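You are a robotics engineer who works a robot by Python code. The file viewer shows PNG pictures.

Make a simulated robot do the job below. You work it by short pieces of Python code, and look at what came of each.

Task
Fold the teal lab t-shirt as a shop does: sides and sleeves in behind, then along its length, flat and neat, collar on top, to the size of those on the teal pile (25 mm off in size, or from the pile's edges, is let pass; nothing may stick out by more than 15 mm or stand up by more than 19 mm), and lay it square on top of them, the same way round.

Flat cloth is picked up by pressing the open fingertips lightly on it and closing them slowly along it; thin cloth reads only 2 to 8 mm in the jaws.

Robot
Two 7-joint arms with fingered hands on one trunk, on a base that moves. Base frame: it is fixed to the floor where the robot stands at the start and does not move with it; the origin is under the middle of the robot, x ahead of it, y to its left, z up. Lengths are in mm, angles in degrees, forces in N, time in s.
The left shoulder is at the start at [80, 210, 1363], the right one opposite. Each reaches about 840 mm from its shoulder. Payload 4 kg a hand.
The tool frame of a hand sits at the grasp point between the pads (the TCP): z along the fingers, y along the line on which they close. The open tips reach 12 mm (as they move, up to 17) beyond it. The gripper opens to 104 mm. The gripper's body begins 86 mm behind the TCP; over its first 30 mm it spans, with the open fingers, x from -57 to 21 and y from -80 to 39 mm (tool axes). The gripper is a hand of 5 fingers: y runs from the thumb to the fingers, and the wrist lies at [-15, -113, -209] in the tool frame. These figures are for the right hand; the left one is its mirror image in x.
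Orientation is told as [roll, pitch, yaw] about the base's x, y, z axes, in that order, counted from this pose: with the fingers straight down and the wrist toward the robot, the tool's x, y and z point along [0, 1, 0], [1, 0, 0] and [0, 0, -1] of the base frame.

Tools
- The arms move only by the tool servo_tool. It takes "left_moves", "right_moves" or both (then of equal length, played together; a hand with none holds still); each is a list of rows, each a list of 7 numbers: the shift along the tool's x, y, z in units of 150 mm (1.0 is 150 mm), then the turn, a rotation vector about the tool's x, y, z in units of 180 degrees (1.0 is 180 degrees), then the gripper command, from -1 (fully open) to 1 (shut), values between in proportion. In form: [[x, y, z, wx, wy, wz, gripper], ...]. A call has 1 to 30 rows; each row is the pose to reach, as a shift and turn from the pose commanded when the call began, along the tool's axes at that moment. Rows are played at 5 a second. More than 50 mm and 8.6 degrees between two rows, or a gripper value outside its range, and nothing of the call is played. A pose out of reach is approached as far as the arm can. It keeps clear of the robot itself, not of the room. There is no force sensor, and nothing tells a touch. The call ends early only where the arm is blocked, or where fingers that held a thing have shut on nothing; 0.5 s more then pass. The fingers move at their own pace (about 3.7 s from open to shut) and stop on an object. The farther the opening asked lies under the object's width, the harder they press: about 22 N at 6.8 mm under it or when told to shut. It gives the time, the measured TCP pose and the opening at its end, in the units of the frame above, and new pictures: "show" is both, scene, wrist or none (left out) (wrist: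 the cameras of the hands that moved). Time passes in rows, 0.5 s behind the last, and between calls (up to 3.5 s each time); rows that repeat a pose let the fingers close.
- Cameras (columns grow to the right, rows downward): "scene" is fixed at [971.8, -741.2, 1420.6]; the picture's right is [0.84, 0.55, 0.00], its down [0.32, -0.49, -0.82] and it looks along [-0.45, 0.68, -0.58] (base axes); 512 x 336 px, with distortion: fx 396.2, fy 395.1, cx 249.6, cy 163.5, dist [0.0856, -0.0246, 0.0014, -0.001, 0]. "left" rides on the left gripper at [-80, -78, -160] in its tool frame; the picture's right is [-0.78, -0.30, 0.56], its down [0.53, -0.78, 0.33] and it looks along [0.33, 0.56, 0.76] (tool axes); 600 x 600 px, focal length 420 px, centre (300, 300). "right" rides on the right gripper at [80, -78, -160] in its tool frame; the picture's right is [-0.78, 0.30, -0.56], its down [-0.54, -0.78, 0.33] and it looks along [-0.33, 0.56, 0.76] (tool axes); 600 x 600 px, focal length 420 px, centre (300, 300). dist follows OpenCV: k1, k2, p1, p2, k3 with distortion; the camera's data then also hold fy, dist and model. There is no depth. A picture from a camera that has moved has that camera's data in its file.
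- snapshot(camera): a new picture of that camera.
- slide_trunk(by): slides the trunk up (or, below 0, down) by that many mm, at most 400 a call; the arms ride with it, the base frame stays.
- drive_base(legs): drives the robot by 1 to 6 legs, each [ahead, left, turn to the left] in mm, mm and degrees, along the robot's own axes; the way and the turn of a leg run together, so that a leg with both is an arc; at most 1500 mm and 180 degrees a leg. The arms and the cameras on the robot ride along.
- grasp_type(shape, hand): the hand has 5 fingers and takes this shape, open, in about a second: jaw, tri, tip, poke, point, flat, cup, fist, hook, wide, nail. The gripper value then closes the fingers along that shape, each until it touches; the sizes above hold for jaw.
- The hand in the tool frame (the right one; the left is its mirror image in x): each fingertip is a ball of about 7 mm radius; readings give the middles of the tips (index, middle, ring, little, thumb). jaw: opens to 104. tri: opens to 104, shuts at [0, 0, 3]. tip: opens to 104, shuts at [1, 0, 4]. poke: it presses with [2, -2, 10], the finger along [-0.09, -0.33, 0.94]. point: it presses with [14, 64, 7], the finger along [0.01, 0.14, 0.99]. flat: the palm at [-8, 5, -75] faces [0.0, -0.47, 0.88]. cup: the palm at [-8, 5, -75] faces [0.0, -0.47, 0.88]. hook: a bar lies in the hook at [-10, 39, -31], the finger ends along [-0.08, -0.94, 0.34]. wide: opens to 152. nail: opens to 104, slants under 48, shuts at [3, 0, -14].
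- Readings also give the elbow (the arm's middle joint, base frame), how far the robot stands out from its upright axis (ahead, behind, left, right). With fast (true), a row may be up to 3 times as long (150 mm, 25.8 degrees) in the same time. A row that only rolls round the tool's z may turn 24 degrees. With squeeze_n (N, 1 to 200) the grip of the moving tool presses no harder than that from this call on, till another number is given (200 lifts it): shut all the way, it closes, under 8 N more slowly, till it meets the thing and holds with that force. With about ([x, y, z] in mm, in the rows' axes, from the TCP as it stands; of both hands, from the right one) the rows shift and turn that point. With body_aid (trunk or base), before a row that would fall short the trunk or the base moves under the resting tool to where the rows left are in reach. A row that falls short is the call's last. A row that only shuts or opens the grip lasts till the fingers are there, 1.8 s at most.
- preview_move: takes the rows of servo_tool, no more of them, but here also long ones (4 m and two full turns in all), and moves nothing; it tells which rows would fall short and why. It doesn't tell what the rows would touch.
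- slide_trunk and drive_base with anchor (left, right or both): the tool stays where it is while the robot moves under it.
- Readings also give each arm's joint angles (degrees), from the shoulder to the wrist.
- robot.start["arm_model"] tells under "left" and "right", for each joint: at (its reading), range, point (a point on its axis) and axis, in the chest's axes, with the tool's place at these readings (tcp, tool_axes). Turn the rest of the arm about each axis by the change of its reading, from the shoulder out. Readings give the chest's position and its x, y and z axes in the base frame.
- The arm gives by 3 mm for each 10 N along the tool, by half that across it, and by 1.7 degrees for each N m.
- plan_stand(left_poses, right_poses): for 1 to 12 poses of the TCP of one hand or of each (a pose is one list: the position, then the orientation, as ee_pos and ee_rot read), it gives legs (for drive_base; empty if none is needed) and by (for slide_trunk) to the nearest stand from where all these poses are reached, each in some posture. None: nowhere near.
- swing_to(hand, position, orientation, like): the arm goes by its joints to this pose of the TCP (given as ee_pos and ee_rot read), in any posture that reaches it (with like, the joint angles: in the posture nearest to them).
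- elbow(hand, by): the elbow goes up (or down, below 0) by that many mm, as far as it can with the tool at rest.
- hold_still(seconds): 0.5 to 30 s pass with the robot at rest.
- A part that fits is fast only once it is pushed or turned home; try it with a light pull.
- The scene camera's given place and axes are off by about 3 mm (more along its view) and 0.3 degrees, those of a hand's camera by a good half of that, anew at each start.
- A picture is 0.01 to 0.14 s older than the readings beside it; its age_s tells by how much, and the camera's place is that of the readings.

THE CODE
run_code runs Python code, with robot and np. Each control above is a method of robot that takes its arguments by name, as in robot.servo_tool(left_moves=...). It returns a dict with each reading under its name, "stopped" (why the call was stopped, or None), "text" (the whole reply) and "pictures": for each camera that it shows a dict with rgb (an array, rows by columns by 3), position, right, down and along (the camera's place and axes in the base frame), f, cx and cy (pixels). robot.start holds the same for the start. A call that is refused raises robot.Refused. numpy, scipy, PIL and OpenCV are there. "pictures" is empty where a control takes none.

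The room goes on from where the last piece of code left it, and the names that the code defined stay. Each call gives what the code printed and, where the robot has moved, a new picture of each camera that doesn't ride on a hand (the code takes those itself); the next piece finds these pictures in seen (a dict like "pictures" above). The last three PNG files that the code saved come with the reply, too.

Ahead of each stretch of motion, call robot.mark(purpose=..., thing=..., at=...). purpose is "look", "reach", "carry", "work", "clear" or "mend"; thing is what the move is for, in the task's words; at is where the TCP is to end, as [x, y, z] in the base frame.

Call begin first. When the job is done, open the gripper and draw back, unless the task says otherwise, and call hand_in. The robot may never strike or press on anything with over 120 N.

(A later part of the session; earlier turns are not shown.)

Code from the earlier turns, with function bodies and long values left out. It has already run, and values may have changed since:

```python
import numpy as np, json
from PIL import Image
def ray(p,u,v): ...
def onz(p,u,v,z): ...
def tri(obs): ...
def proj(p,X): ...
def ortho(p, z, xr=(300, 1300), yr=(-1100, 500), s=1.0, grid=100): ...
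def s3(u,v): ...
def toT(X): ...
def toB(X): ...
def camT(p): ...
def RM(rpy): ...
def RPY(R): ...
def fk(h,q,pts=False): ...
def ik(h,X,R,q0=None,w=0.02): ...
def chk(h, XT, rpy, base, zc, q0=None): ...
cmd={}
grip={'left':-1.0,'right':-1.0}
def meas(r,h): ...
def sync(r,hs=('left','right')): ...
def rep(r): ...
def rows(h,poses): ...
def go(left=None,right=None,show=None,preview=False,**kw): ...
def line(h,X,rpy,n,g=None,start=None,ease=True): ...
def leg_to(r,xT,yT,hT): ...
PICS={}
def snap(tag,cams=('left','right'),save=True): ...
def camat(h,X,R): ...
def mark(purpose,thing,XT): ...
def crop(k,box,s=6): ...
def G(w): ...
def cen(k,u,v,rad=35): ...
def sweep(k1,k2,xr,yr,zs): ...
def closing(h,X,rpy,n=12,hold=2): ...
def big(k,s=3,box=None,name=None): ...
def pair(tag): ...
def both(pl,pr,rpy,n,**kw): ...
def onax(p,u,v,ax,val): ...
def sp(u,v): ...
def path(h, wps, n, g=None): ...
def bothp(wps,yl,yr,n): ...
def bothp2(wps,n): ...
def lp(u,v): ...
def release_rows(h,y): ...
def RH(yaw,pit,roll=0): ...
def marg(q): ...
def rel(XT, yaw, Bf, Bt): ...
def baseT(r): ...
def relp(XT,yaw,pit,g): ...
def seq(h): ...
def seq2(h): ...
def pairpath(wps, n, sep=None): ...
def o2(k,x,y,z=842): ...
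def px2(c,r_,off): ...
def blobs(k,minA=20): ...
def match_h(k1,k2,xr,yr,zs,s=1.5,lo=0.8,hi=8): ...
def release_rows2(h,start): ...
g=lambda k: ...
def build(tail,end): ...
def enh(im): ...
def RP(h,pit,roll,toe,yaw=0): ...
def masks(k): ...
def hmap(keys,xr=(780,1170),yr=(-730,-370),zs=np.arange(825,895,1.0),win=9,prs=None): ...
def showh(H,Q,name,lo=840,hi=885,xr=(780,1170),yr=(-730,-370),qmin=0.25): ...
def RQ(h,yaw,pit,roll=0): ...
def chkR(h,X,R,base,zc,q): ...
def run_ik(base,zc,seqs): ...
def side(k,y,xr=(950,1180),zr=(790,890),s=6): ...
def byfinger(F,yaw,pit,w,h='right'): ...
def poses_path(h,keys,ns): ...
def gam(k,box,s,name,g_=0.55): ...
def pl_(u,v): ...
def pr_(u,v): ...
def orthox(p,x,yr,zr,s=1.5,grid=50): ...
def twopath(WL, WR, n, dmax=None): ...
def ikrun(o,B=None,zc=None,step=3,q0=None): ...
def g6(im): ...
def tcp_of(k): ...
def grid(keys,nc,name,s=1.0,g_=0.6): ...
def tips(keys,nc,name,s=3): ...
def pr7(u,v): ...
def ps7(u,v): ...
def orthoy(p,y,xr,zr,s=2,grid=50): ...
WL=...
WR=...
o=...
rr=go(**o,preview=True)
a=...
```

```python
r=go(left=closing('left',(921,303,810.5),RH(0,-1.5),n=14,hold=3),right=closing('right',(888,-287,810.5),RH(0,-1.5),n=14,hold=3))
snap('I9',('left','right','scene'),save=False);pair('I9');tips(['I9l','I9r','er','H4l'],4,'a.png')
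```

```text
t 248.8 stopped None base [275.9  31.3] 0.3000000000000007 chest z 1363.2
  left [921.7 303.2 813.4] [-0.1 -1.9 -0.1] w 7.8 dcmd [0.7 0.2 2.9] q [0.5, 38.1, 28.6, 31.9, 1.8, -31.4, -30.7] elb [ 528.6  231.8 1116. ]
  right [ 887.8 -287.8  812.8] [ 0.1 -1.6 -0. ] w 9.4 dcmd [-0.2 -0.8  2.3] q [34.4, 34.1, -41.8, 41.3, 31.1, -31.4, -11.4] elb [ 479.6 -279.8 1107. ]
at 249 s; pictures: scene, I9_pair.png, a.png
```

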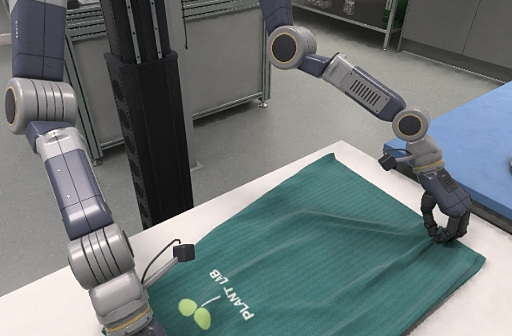

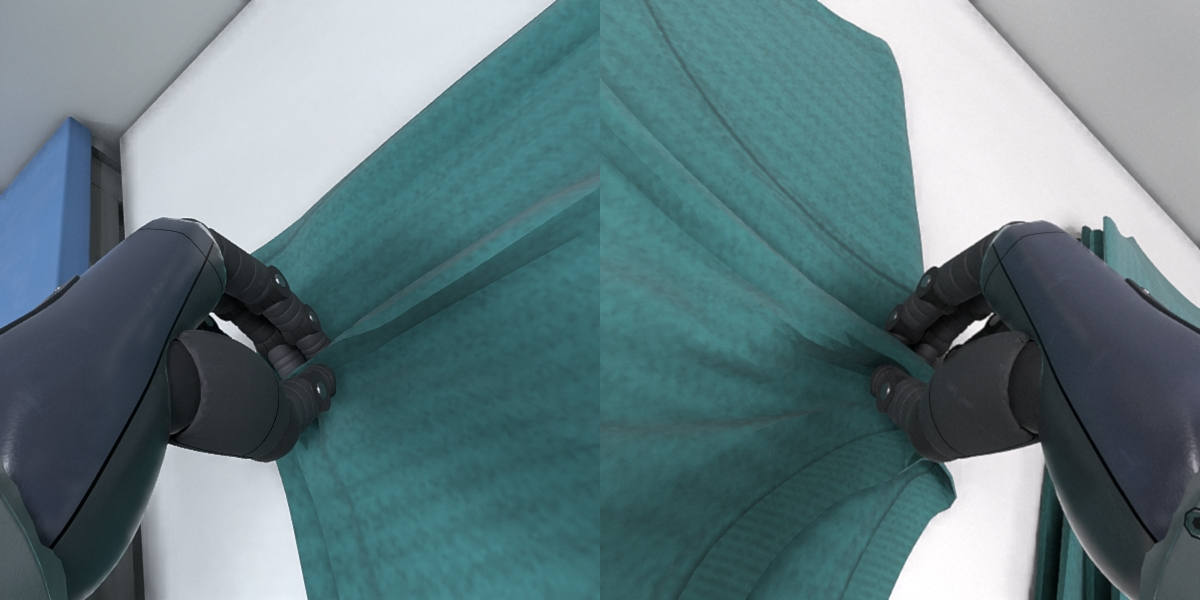

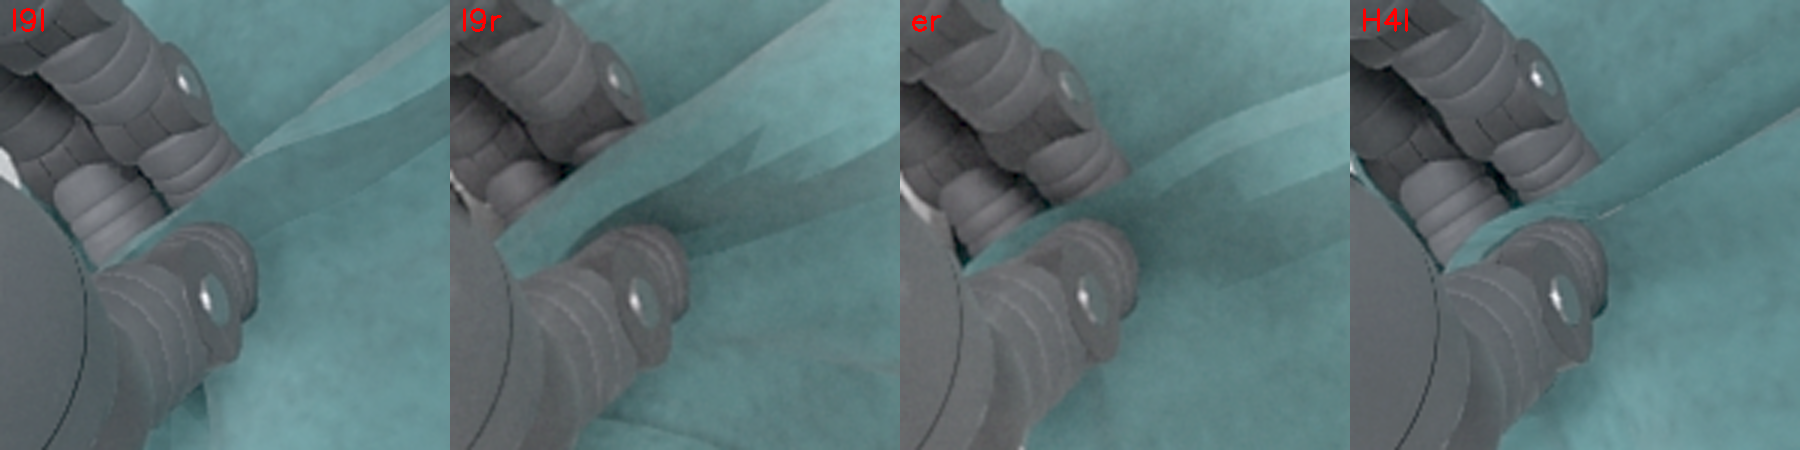

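```python
a=ortho(PICS['I8l'],808,xr=(800,1080),yr=(200,380),s=4,grid=20);b=ortho(PICS['I9l'],808,xr=(800,1080),yr=(200,380),s=4,grid=20)
Image.fromarray(g6(np.hstack([a,b]))).save('c.png')
gam('I9s',(390,190,512,320),8,'a.png')
gam('I9l',(240,380,400,600),5,'b.png')
```

```text
at 249 s; pictures: c.png, a.png, b.png
```

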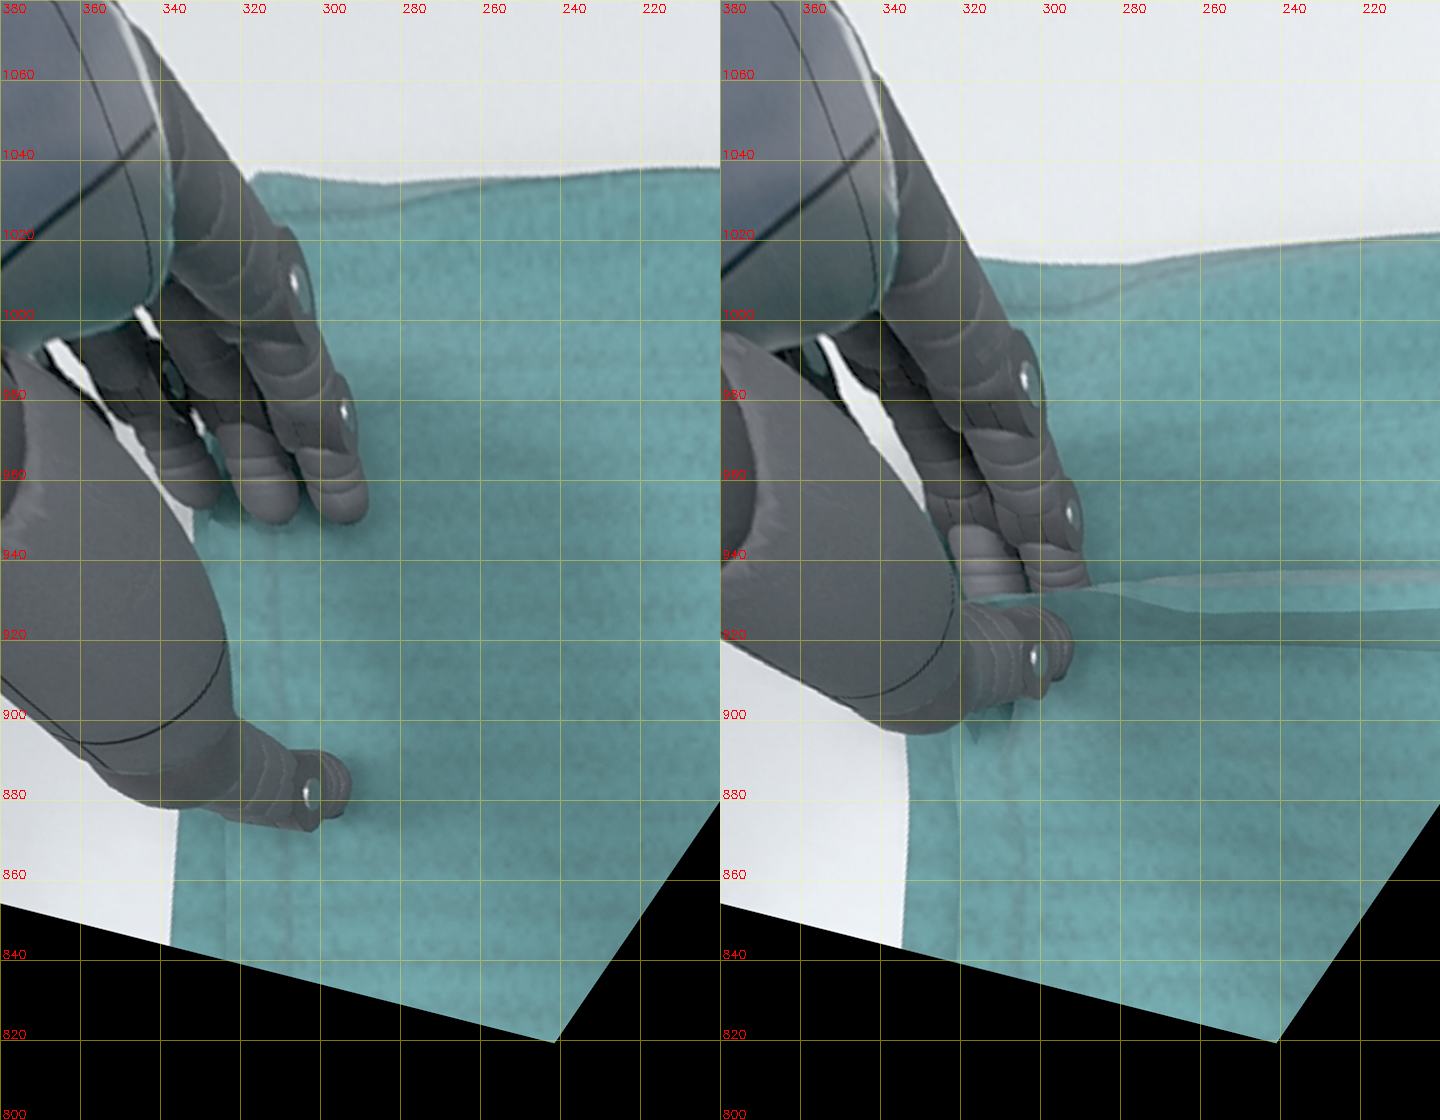

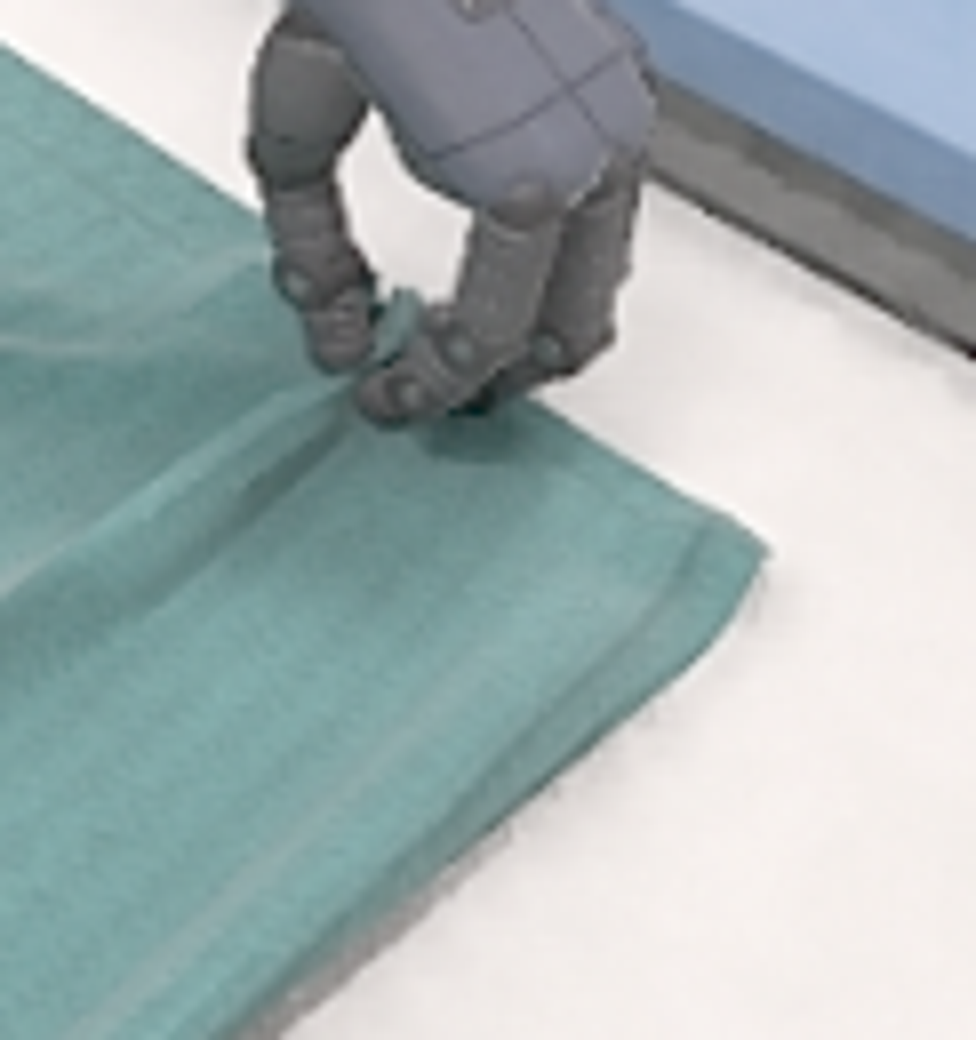

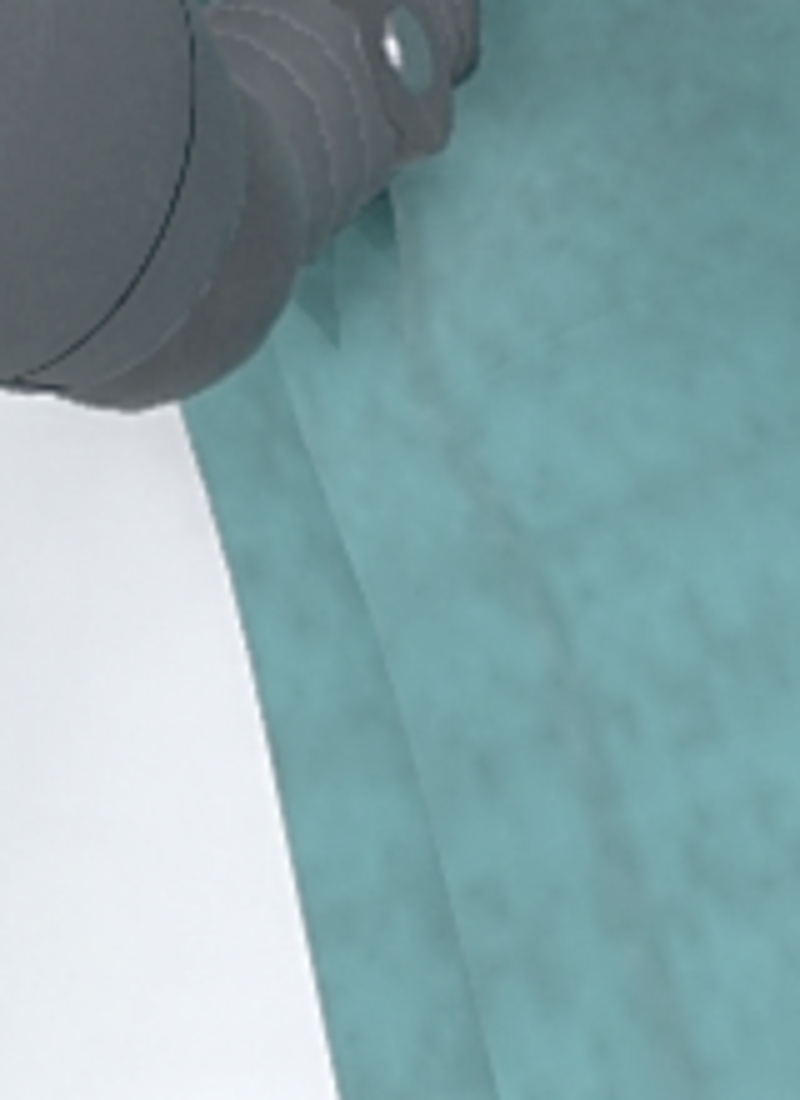

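```python
mark('work','teal t-shirt: fold the sides in behind',(972,328,1325))
o=twopath([(921,308,880,0,-4),(920,318,1000,0,-12)],[(893,-286,880,0,-4),(910,-286,1000,0,-12)],10)
r=go(**o)
snap('J0',('left','right','scene'),save=False);pair('J0');big('J0s',2)
```

```text
t 252.0 stopped None base [275.9  31.3] 0.3000000000000007 chest z 1362.9
  left [ 919.9  318.3 1000.5] [  0.1 -11.8  -0.1] w 6.7 dcmd [-0.1  0.3  0.5] q [-6.3, 32.1, 30.0, 74.4, 5.0, -57.8, -27.5] elb [ 500.   213.9 1100. ]
  right [ 909.6 -285.4 1000.2] [ -0.  -11.8  -0. ] w 6.9 dcmd [-0.4  0.6  0.2] q [43.7, 34.0, -42.0, 75.7, 24.4, -52.5, -2.5] elb [ 461.8 -298.  1106. ]
at 252 s; pictures: scene, J0_pair.png, J0s_big.png
```

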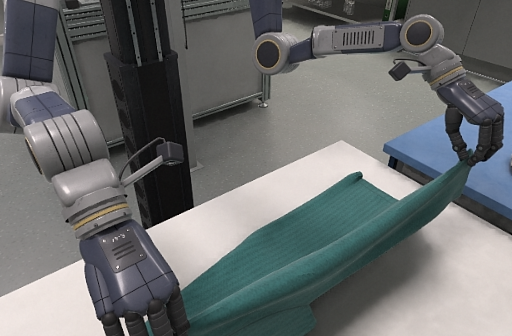

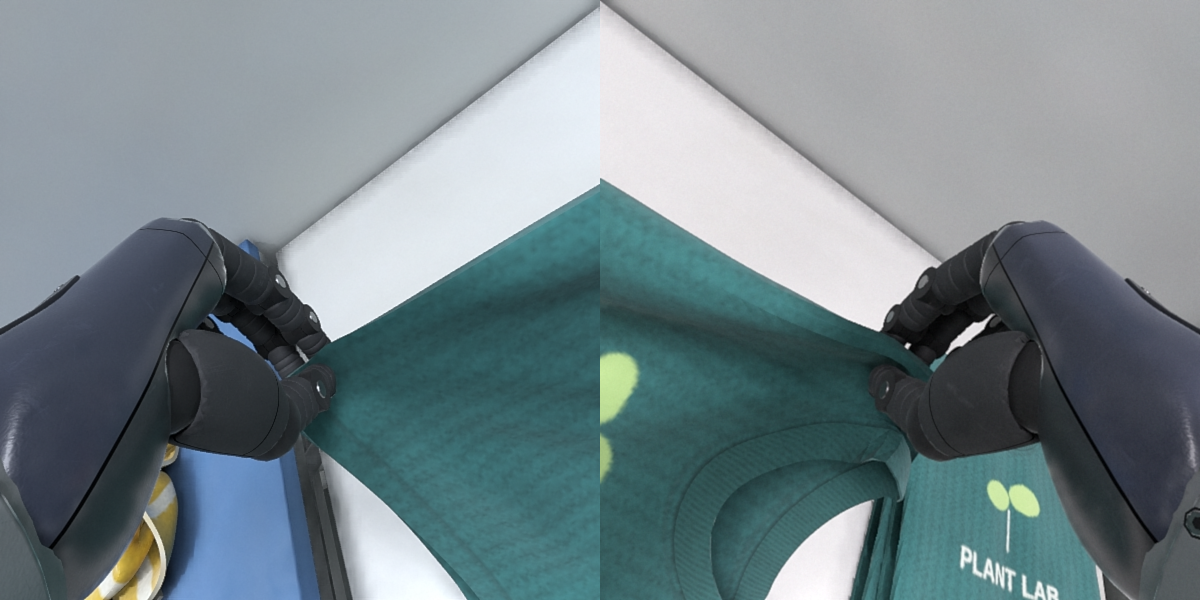

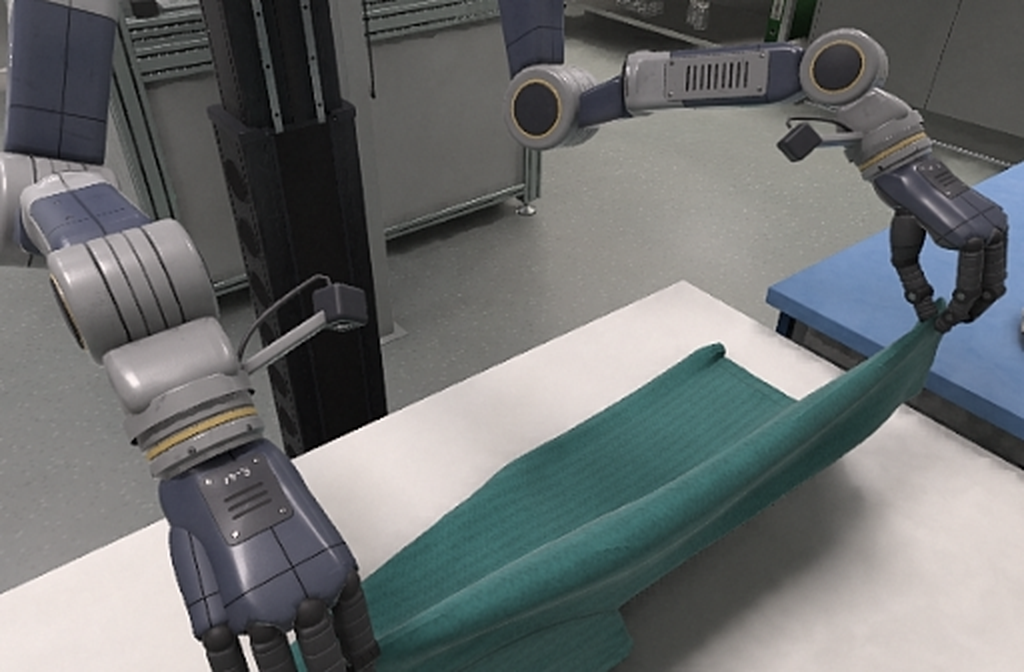

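```python
o=twopath([(935,324,1150,0,-20),(965,328,1325,0,-31)],[(932,-285,1150,0,-20),(965,-285,1325,0,-31)],12)
r=go(**o)
snap('J1',('left','right','scene'),save=False);pair('J1');big('J1s',2)
a=orthox(PICS['J1l'],972,(100,420),(1000,1400),2);b=orthox(PICS['J1r'],972,(-370,-50),(1000,1400),2)
Image.fromarray(np.hstack([b,a])).save('a.png')
```

```text
t 255.0 stopped None base [275.9  31.4] 0.3000000000000007 chest z 1363.3
  left [ 964.6  328.5 1325. ] [  0.1 -30.9  -0.3] w 6.4 dcmd [-0.4  0.5 -0. ] q [-2.4, 63.2, 25.6, 83.7, 0.5, -78.5, -24.8] elb [ 615.6  220.9 1212. ]
  right [ 965.4 -284.4 1325.2] [  0.3 -30.9  -0.1] w 6.4 dcmd [0.4 0.6 0.2] q [36.9, 65.0, -30.6, 82.9, 31.8, -68.7, 7.7] elb [ 563.7 -347.1 1221. ]
at 255 s; pictures: scene, J1_pair.png, J1s_big.png, a.png
```

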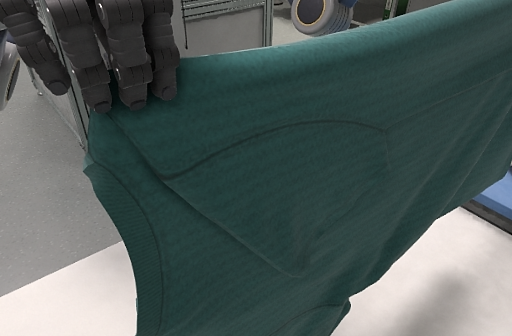

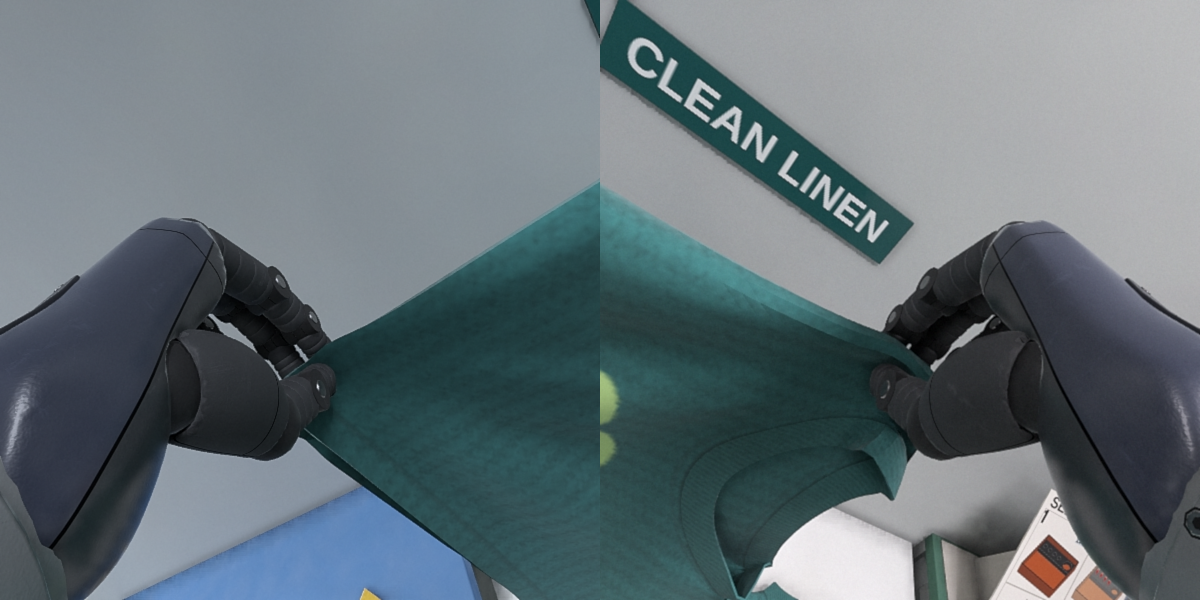

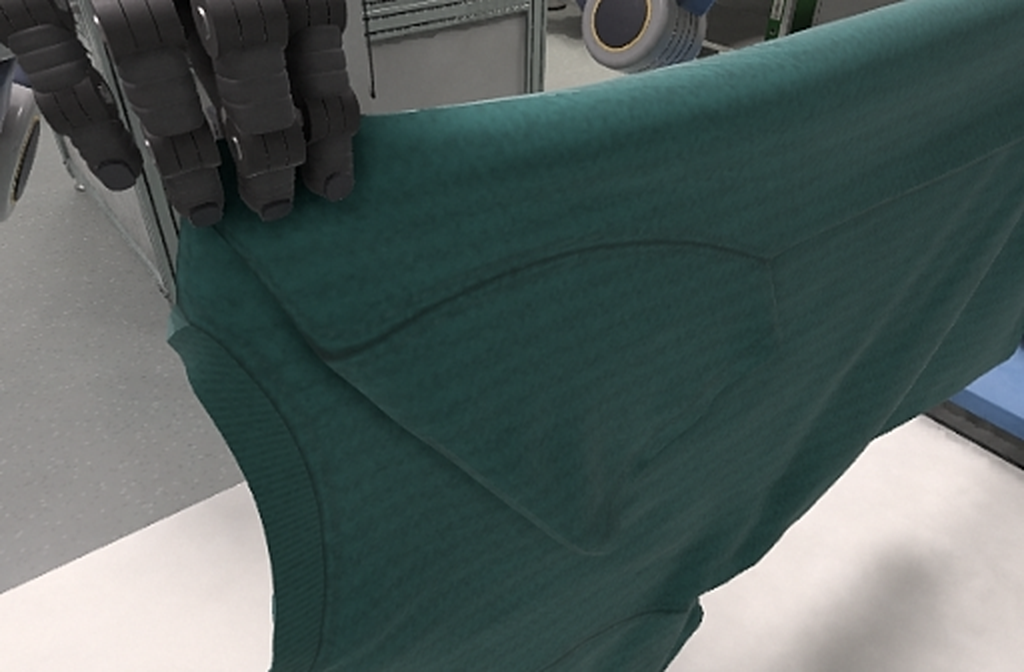

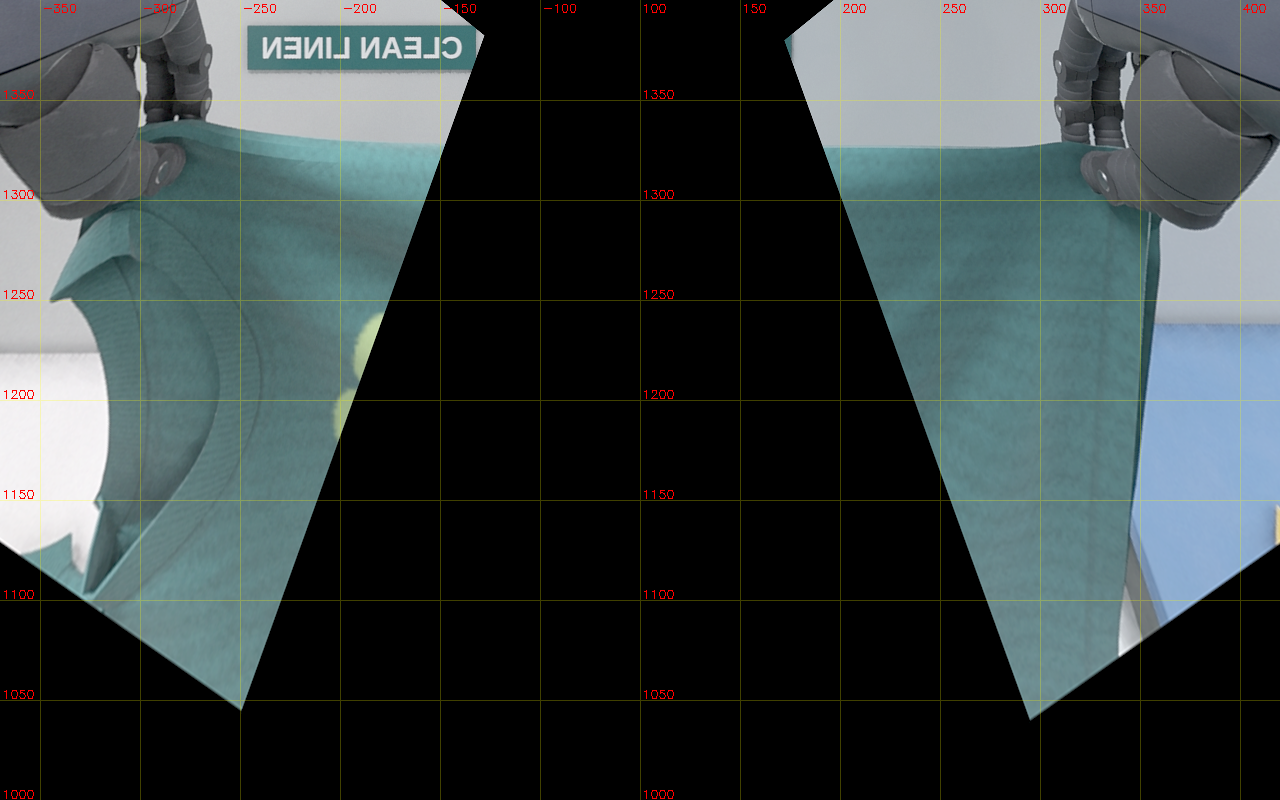

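```python
Image.fromarray(orthox(PICS['J1s'],978,(-380,420),(800,1380),1.6)).save('a.png')
C=1647
first=[(698,1304,-33),(742,1272,-29),(858,1168,-17),(909,1128,-12),(957,1074,-12)]
back=[(942,1067,-12),(908,1038,-16),(800,935,-27),(712,852,-36),(680,818,-40)]
yl,yr=328,-285
W1=[(950,1300,-30),(905,1268,-28),(789,1164,-20),(738,1124,-17),(690,1070,-14)]
W2=[(705,1063,-13),(739,1034,-10),(847,931,0)]
o1=twopath([(x,yl,z,0,p) for x,z,p in W1],[(x,yr,z,0,p) for x,z,p in W1],14)
go(**o1,preview=True);q1=ikrun(o1,step=20)
for (x,z,p),b in (((847,931,0),276),((935,850,14),366),((967,819,22),366),((967,819,22),386),((985,850,22),386)):
    for h,y in (('left',yl),('right',yr)):
        q,e,el=chk(h,(x,y,z),RH(0,p),(b,31,0),1363,q1[h]);print(h,x,z,p,b,q.round(),round(e,1),el.round())
```

```text
every row is in reach
left fingertips at the last pose, as now bent (base frame): [[770.0, 63.0, 1069.0], [775.0, 79.0, 1069.0], [775.0, 97.0, 1071.0], [780.0, 111.0, 1084.0], [758.0, 72.0, 1070.0]]
right fingertips at the last pose, as now bent (base frame): [[565.0, -503.0, 1070.0], [558.0, -518.0, 1069.0], [548.0, -531.0, 1071.0], [540.0, -546.0, 1084.0], [549.0, -501.0, 1070.0]]
left [ 957.  328. 1309.] [ -3.  61.  26.  84.   0. -77. -24.] 0.0 [ 605.  221. 1201.] 38
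left [ 690.  328. 1070.] [-10.  -4.  37. 126.  24. -76. -23.] 0.0 [ 313.  237. 1065.] 21
right [ 957. -285. 1309.] [ 38.  63. -31.  83.  32. -67.   7.] 0.0 [ 554. -343. 1211.] 48
right [ 690. -285. 1070.] [ 70.  -2. -34. 124.  27. -80. -30.] 0.0 [ 336. -158. 1064.] 23
left 847 931 0 276 [ -5.  25.  29.  75.   3. -63. -26.] 0.0 [ 464.  222. 1084.]
right 847 931 0 276 [ 42.  27. -36.  73.  21. -59.  -8.] 0.0 [ 439. -270. 1090.]
left 935 850 14 366 [  1.  34.  25.  50.  -5. -60. -23.] 0.0 [ 595.  237. 1104.]
right 935 850 14 366 [ 32.  36. -35.  48.  23. -57.  -7.] 0.0 [ 578. -275. 1113.]
left 967 819 22 366 [ 10.  53.  13.  12.  -7. -50. -15.] 0.1 [ 669.  277. 1167.]
right 967 819 22 366 [ 16.  56. -29.   6.  32. -47. -15.] 0.1 [ 672. -252. 1182.]
left 967 819 22 386 [  8.  45.  17.  26.  -8. -56. -17.] 0.0 [ 663.  262. 1139.]
right 967 819 22 386 [ 22.  48. -32.  23.  28. -53. -10.] 0.0 [ 657. -265. 1151.]
left 985 850 22 386 [  7.  49.  16.  26.  -8. -59. -16.] 0.0 [ 675.  264. 1151.]
right 985 850 22 386 [ 21.  51. -32.  23.  28. -57.  -9.] 0.0 [ 669. -267. 1163.]
at 256 s; pictures: scene, a.png
```

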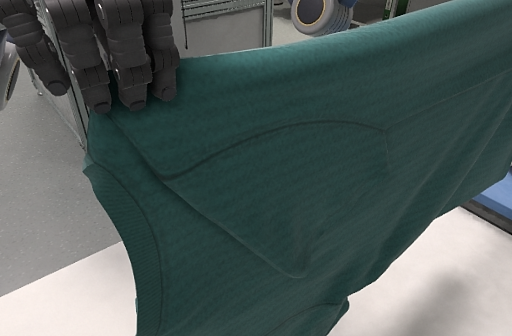

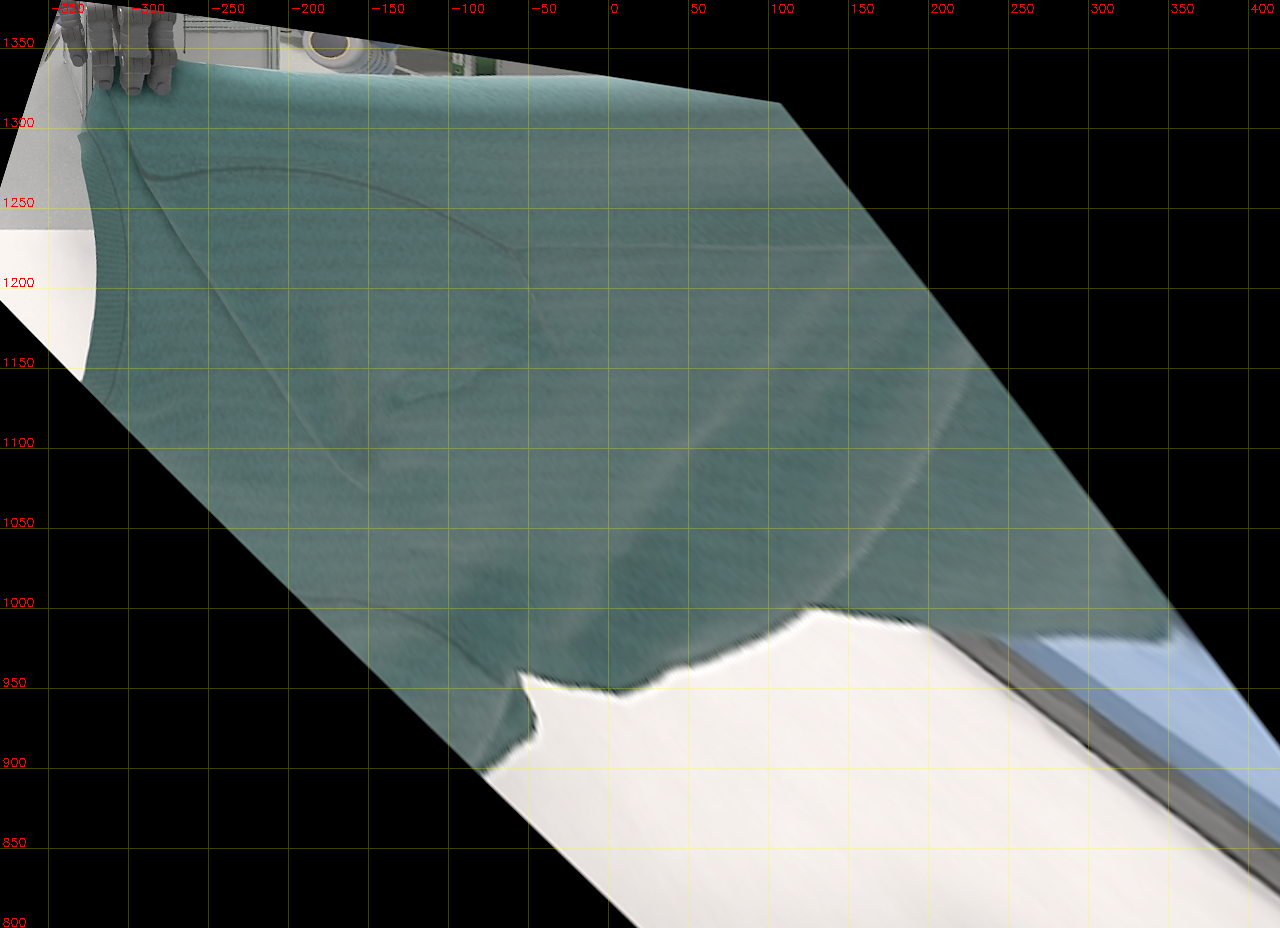

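```python
r=go(**twopath([(965,333,1325,0,-31)],[(965,-290,1325,0,-31)],3))
snap('J2',('left','right','scene'),save=False);pair('J2')
Image.fromarray(orthox(PICS['J2s'],978,(-380,420),(800,1380),1.6)).save('a.png')
```

```text
t 257.2 stopped None base [275.9  31.4] 0.3000000000000007 chest z 1363.4
  left [ 964.6  332.9 1325.6] [ -0.  -31.   -0.3] w 6.4 dcmd [-0.4 -0.1  0.6] q [-1.8, 63.4, 25.7, 83.4, 0.9, -78.6, -25.3] elb [ 616.8  223.4 1213. ]
  right [ 965.1 -289.4 1325.9] [  0.2 -31.   -0.1] w 6.4 dcmd [0.1 0.6 0.9] q [37.4, 65.1, -30.3, 82.7, 32.4, -68.6, 6.9] elb [ 563.1 -348.4 1221. ]
at 258 s; pictures: scene, J2_pair.png, a.png
```

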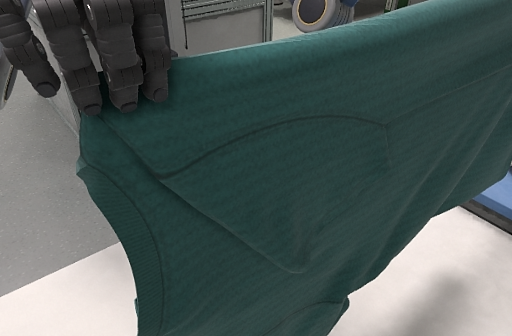

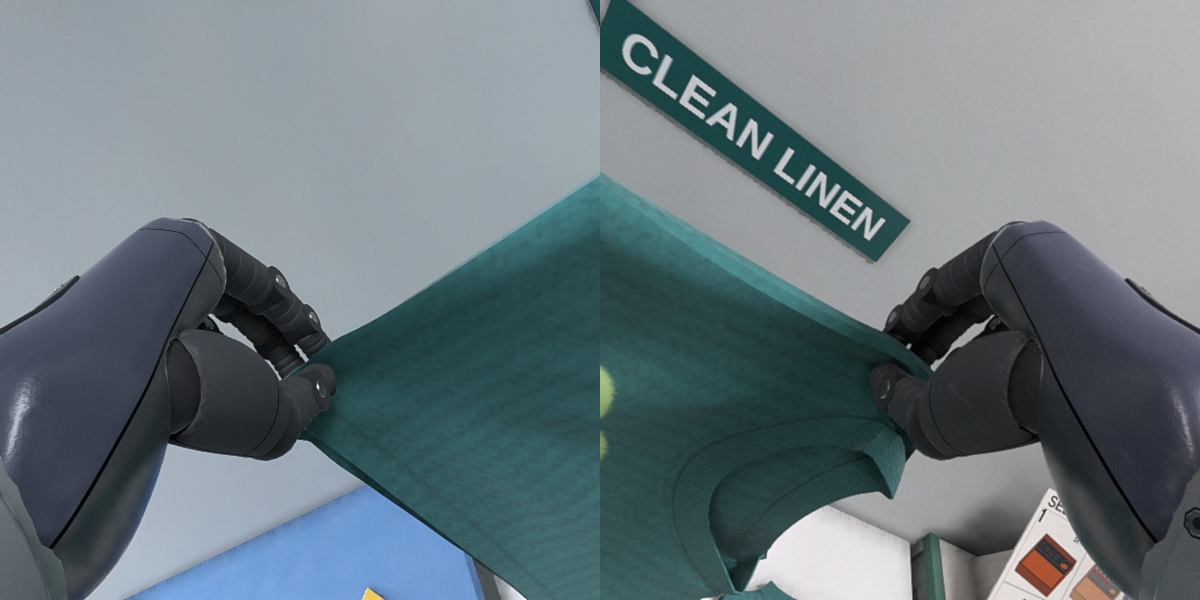

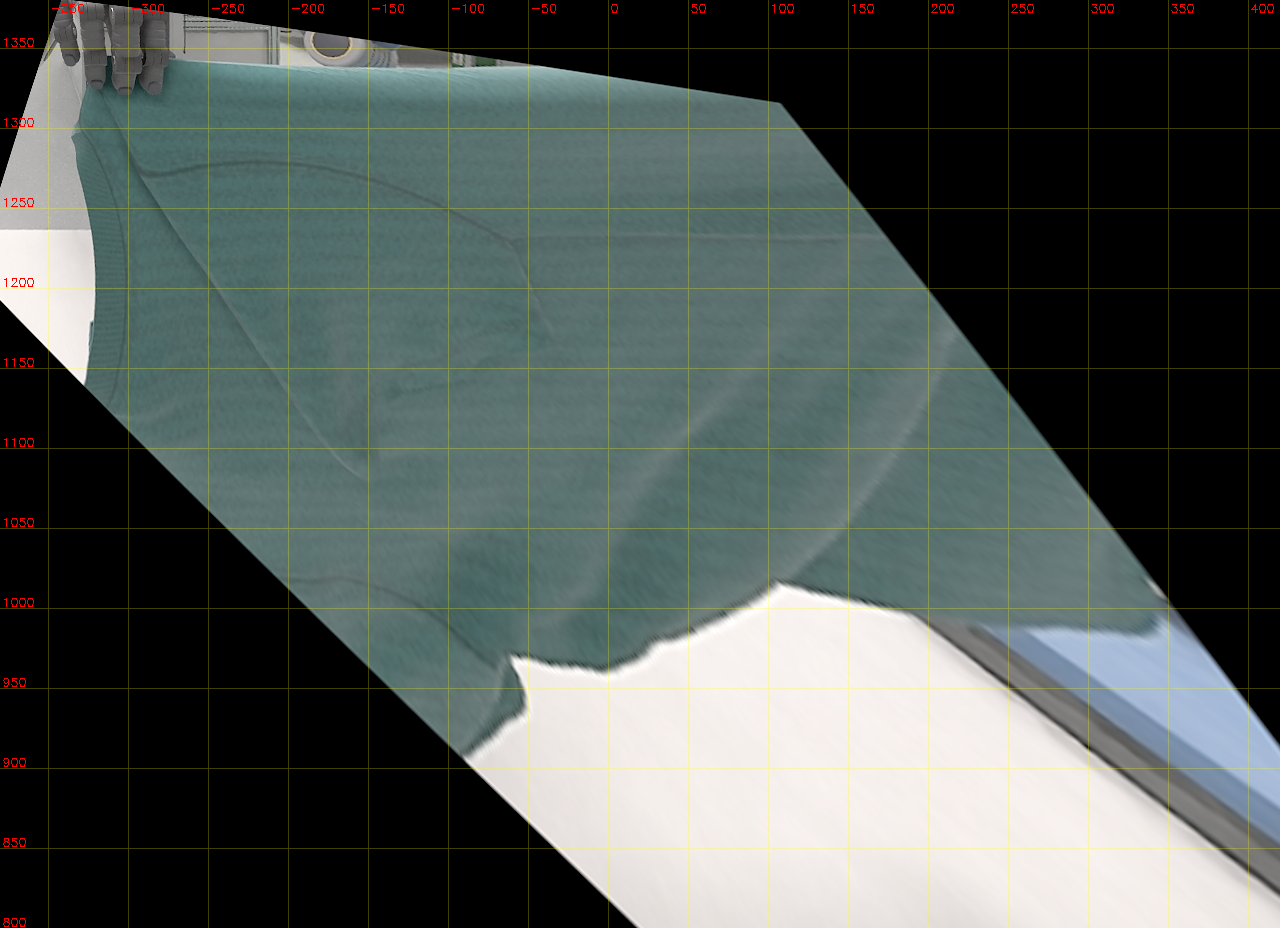

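```python
yl,yr=333,-290
W1=[(950,1300,-30),(905,1268,-28),(789,1164,-20),(738,1124,-17),(690,1070,-14)]
r=go(**twopath([(x,yl,z,0,p) for x,z,p in W1],[(x,yr,z,0,p) for x,z,p in W1],15))
snap('J3',('left','right','scene'),save=False);pair('J3');big('J3s',2)
a=ortho(PICS['J3s'],808,xr=(600,1050),yr=(-380,440),s=1.6,grid=50);Image.fromarray(g6(a)).save('b.png')
```

```text
t 264.6 stopped None base [275.9  31.4] 0.3000000000000007 chest z 1363.1
  left [ 689.4  333.8 1070.5] [ -0.  -14.3  -0.1] w 5.7 dcmd [-0.6  0.8  0.5] q [-6.8, -4.5, 38.0, 126.6, 26.6, -76.8, -25.2] elb [ 317.   231.4 1065. ]
  right [ 689.  -288.8 1071. ] [  0.3 -14.1   0.2] w 6.3 dcmd [-1.   1.2  1. ] q [73.5, -2.1, -36.1, 125.3, 28.0, -80.8, -31.3] elb [ 339.7 -158.4 1064. ]
at 265 s; pictures: scene, J3_pair.png, J3s_big.png, b.png
```

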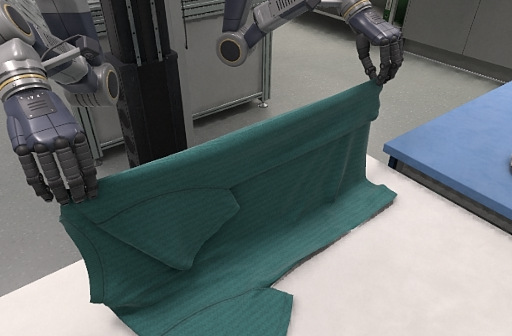

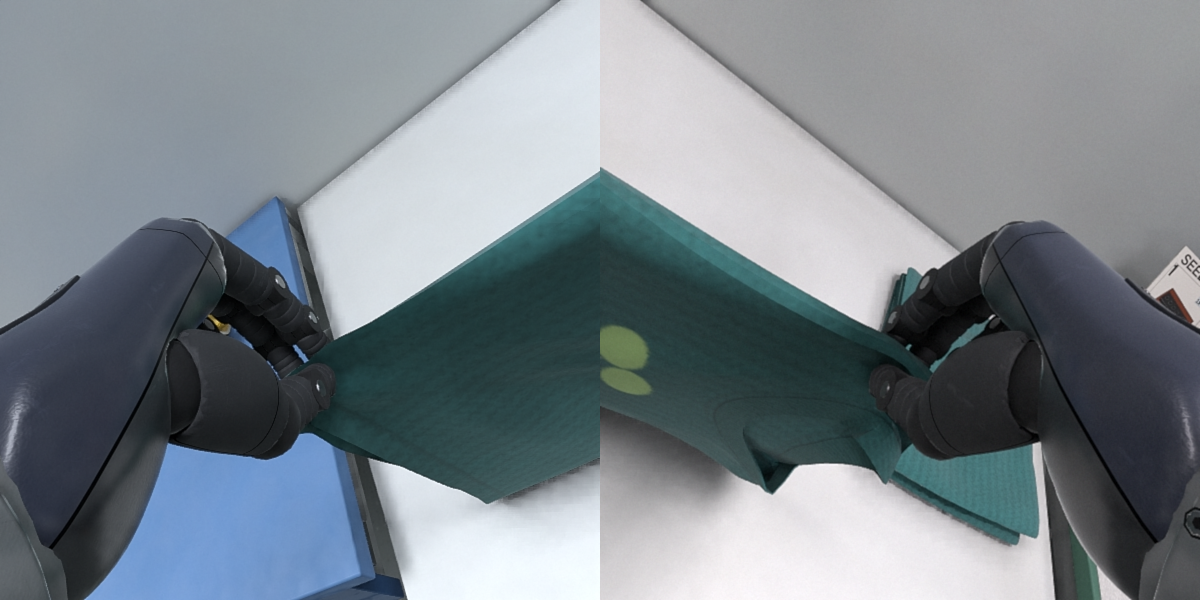

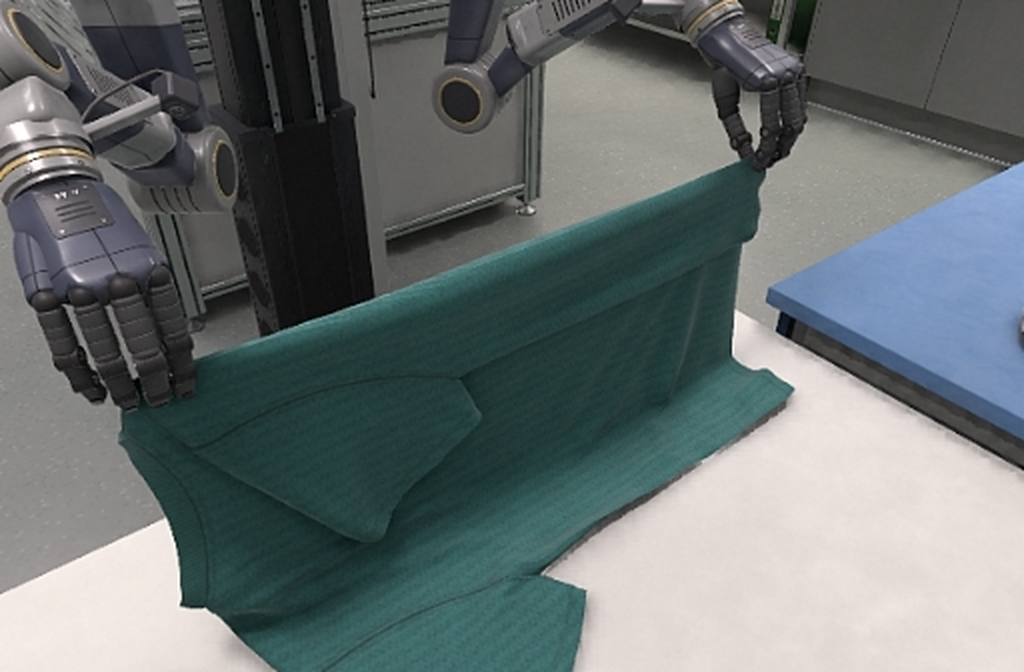

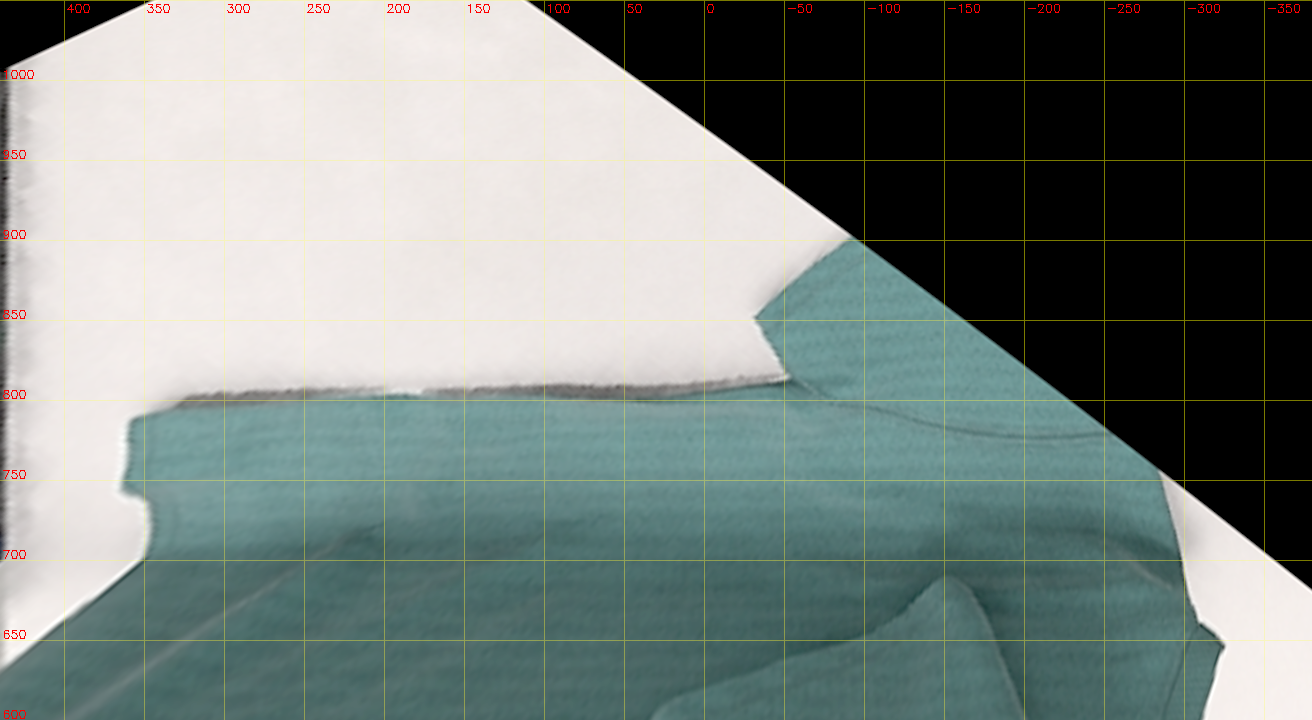

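```python
P=PICS['J3l'];print(onz(P,488,503,815).round(),onz(P,597,462,812).round())
W2=[(705,1063,-13),(739,1034,-10),(847,931,0)]
r=go(**twopath([(x,yl,z,0,p) for x,z,p in W2],[(x,yr,z,0,p) for x,z,p in W2],9))
c0={h:cmd[h] for h in cmd}
r=robot.drive_base(legs=[[108,0,0]],anchor='both');rep(r);print(r['stopped'])
sync(r)
snap('J4',('left','right','scene'),save=False);pair('J4');big('J4s',2)
```

```text
[691. 337. 815.] [690. 250. 812.]
t 268.0 stopped None base [275.9  31.4] 0.3000000000000007 chest z 1363.1
  left [846.9 333.3 931.5] [ 0.1  0.1 -0.4] w 5.7 dcmd [-0.1  0.3  0.5] q [-7.8, 25.5, 34.9, 76.2, 3.2, -64.3, -29.9] elb [ 468.4  213.  1085. ]
  right [ 846.7 -289.5  931.5] [ 0.1  0.2 -0.1] w 6.2 dcmd [-0.3  0.5  0.5] q [48.6, 28.5, -45.6, 75.5, 23.1, -59.2, -5.0] elb [ 434.6 -287.7 1093. ]
t 270.7 stopped None base [386.5  30. ] 0.1999999999999993 chest z 1363.1
  left [846.8 333.4 931.6] [ 0.1  0.  -0.4] w 5.7 dcmd [-0.2  0.4  0.6] q [-11.6, 4.1, 35.6, 98.1, 13.5, -67.7, -26.6] elb [ 467.4  227.6 1063. ]
  right [ 846.4 -289.3  931.9] [-0.   0.2 -0.1] w 6.2 dcmd [-0.6  0.7  0.9] q [65.2, 5.7, -43.0, 97.3, 17.7, -67.0, -22.7] elb [ 460.  -199.7 1063. ]
None
at 271 s; pictures: scene, J4_pair.png, J4s_big.png
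```

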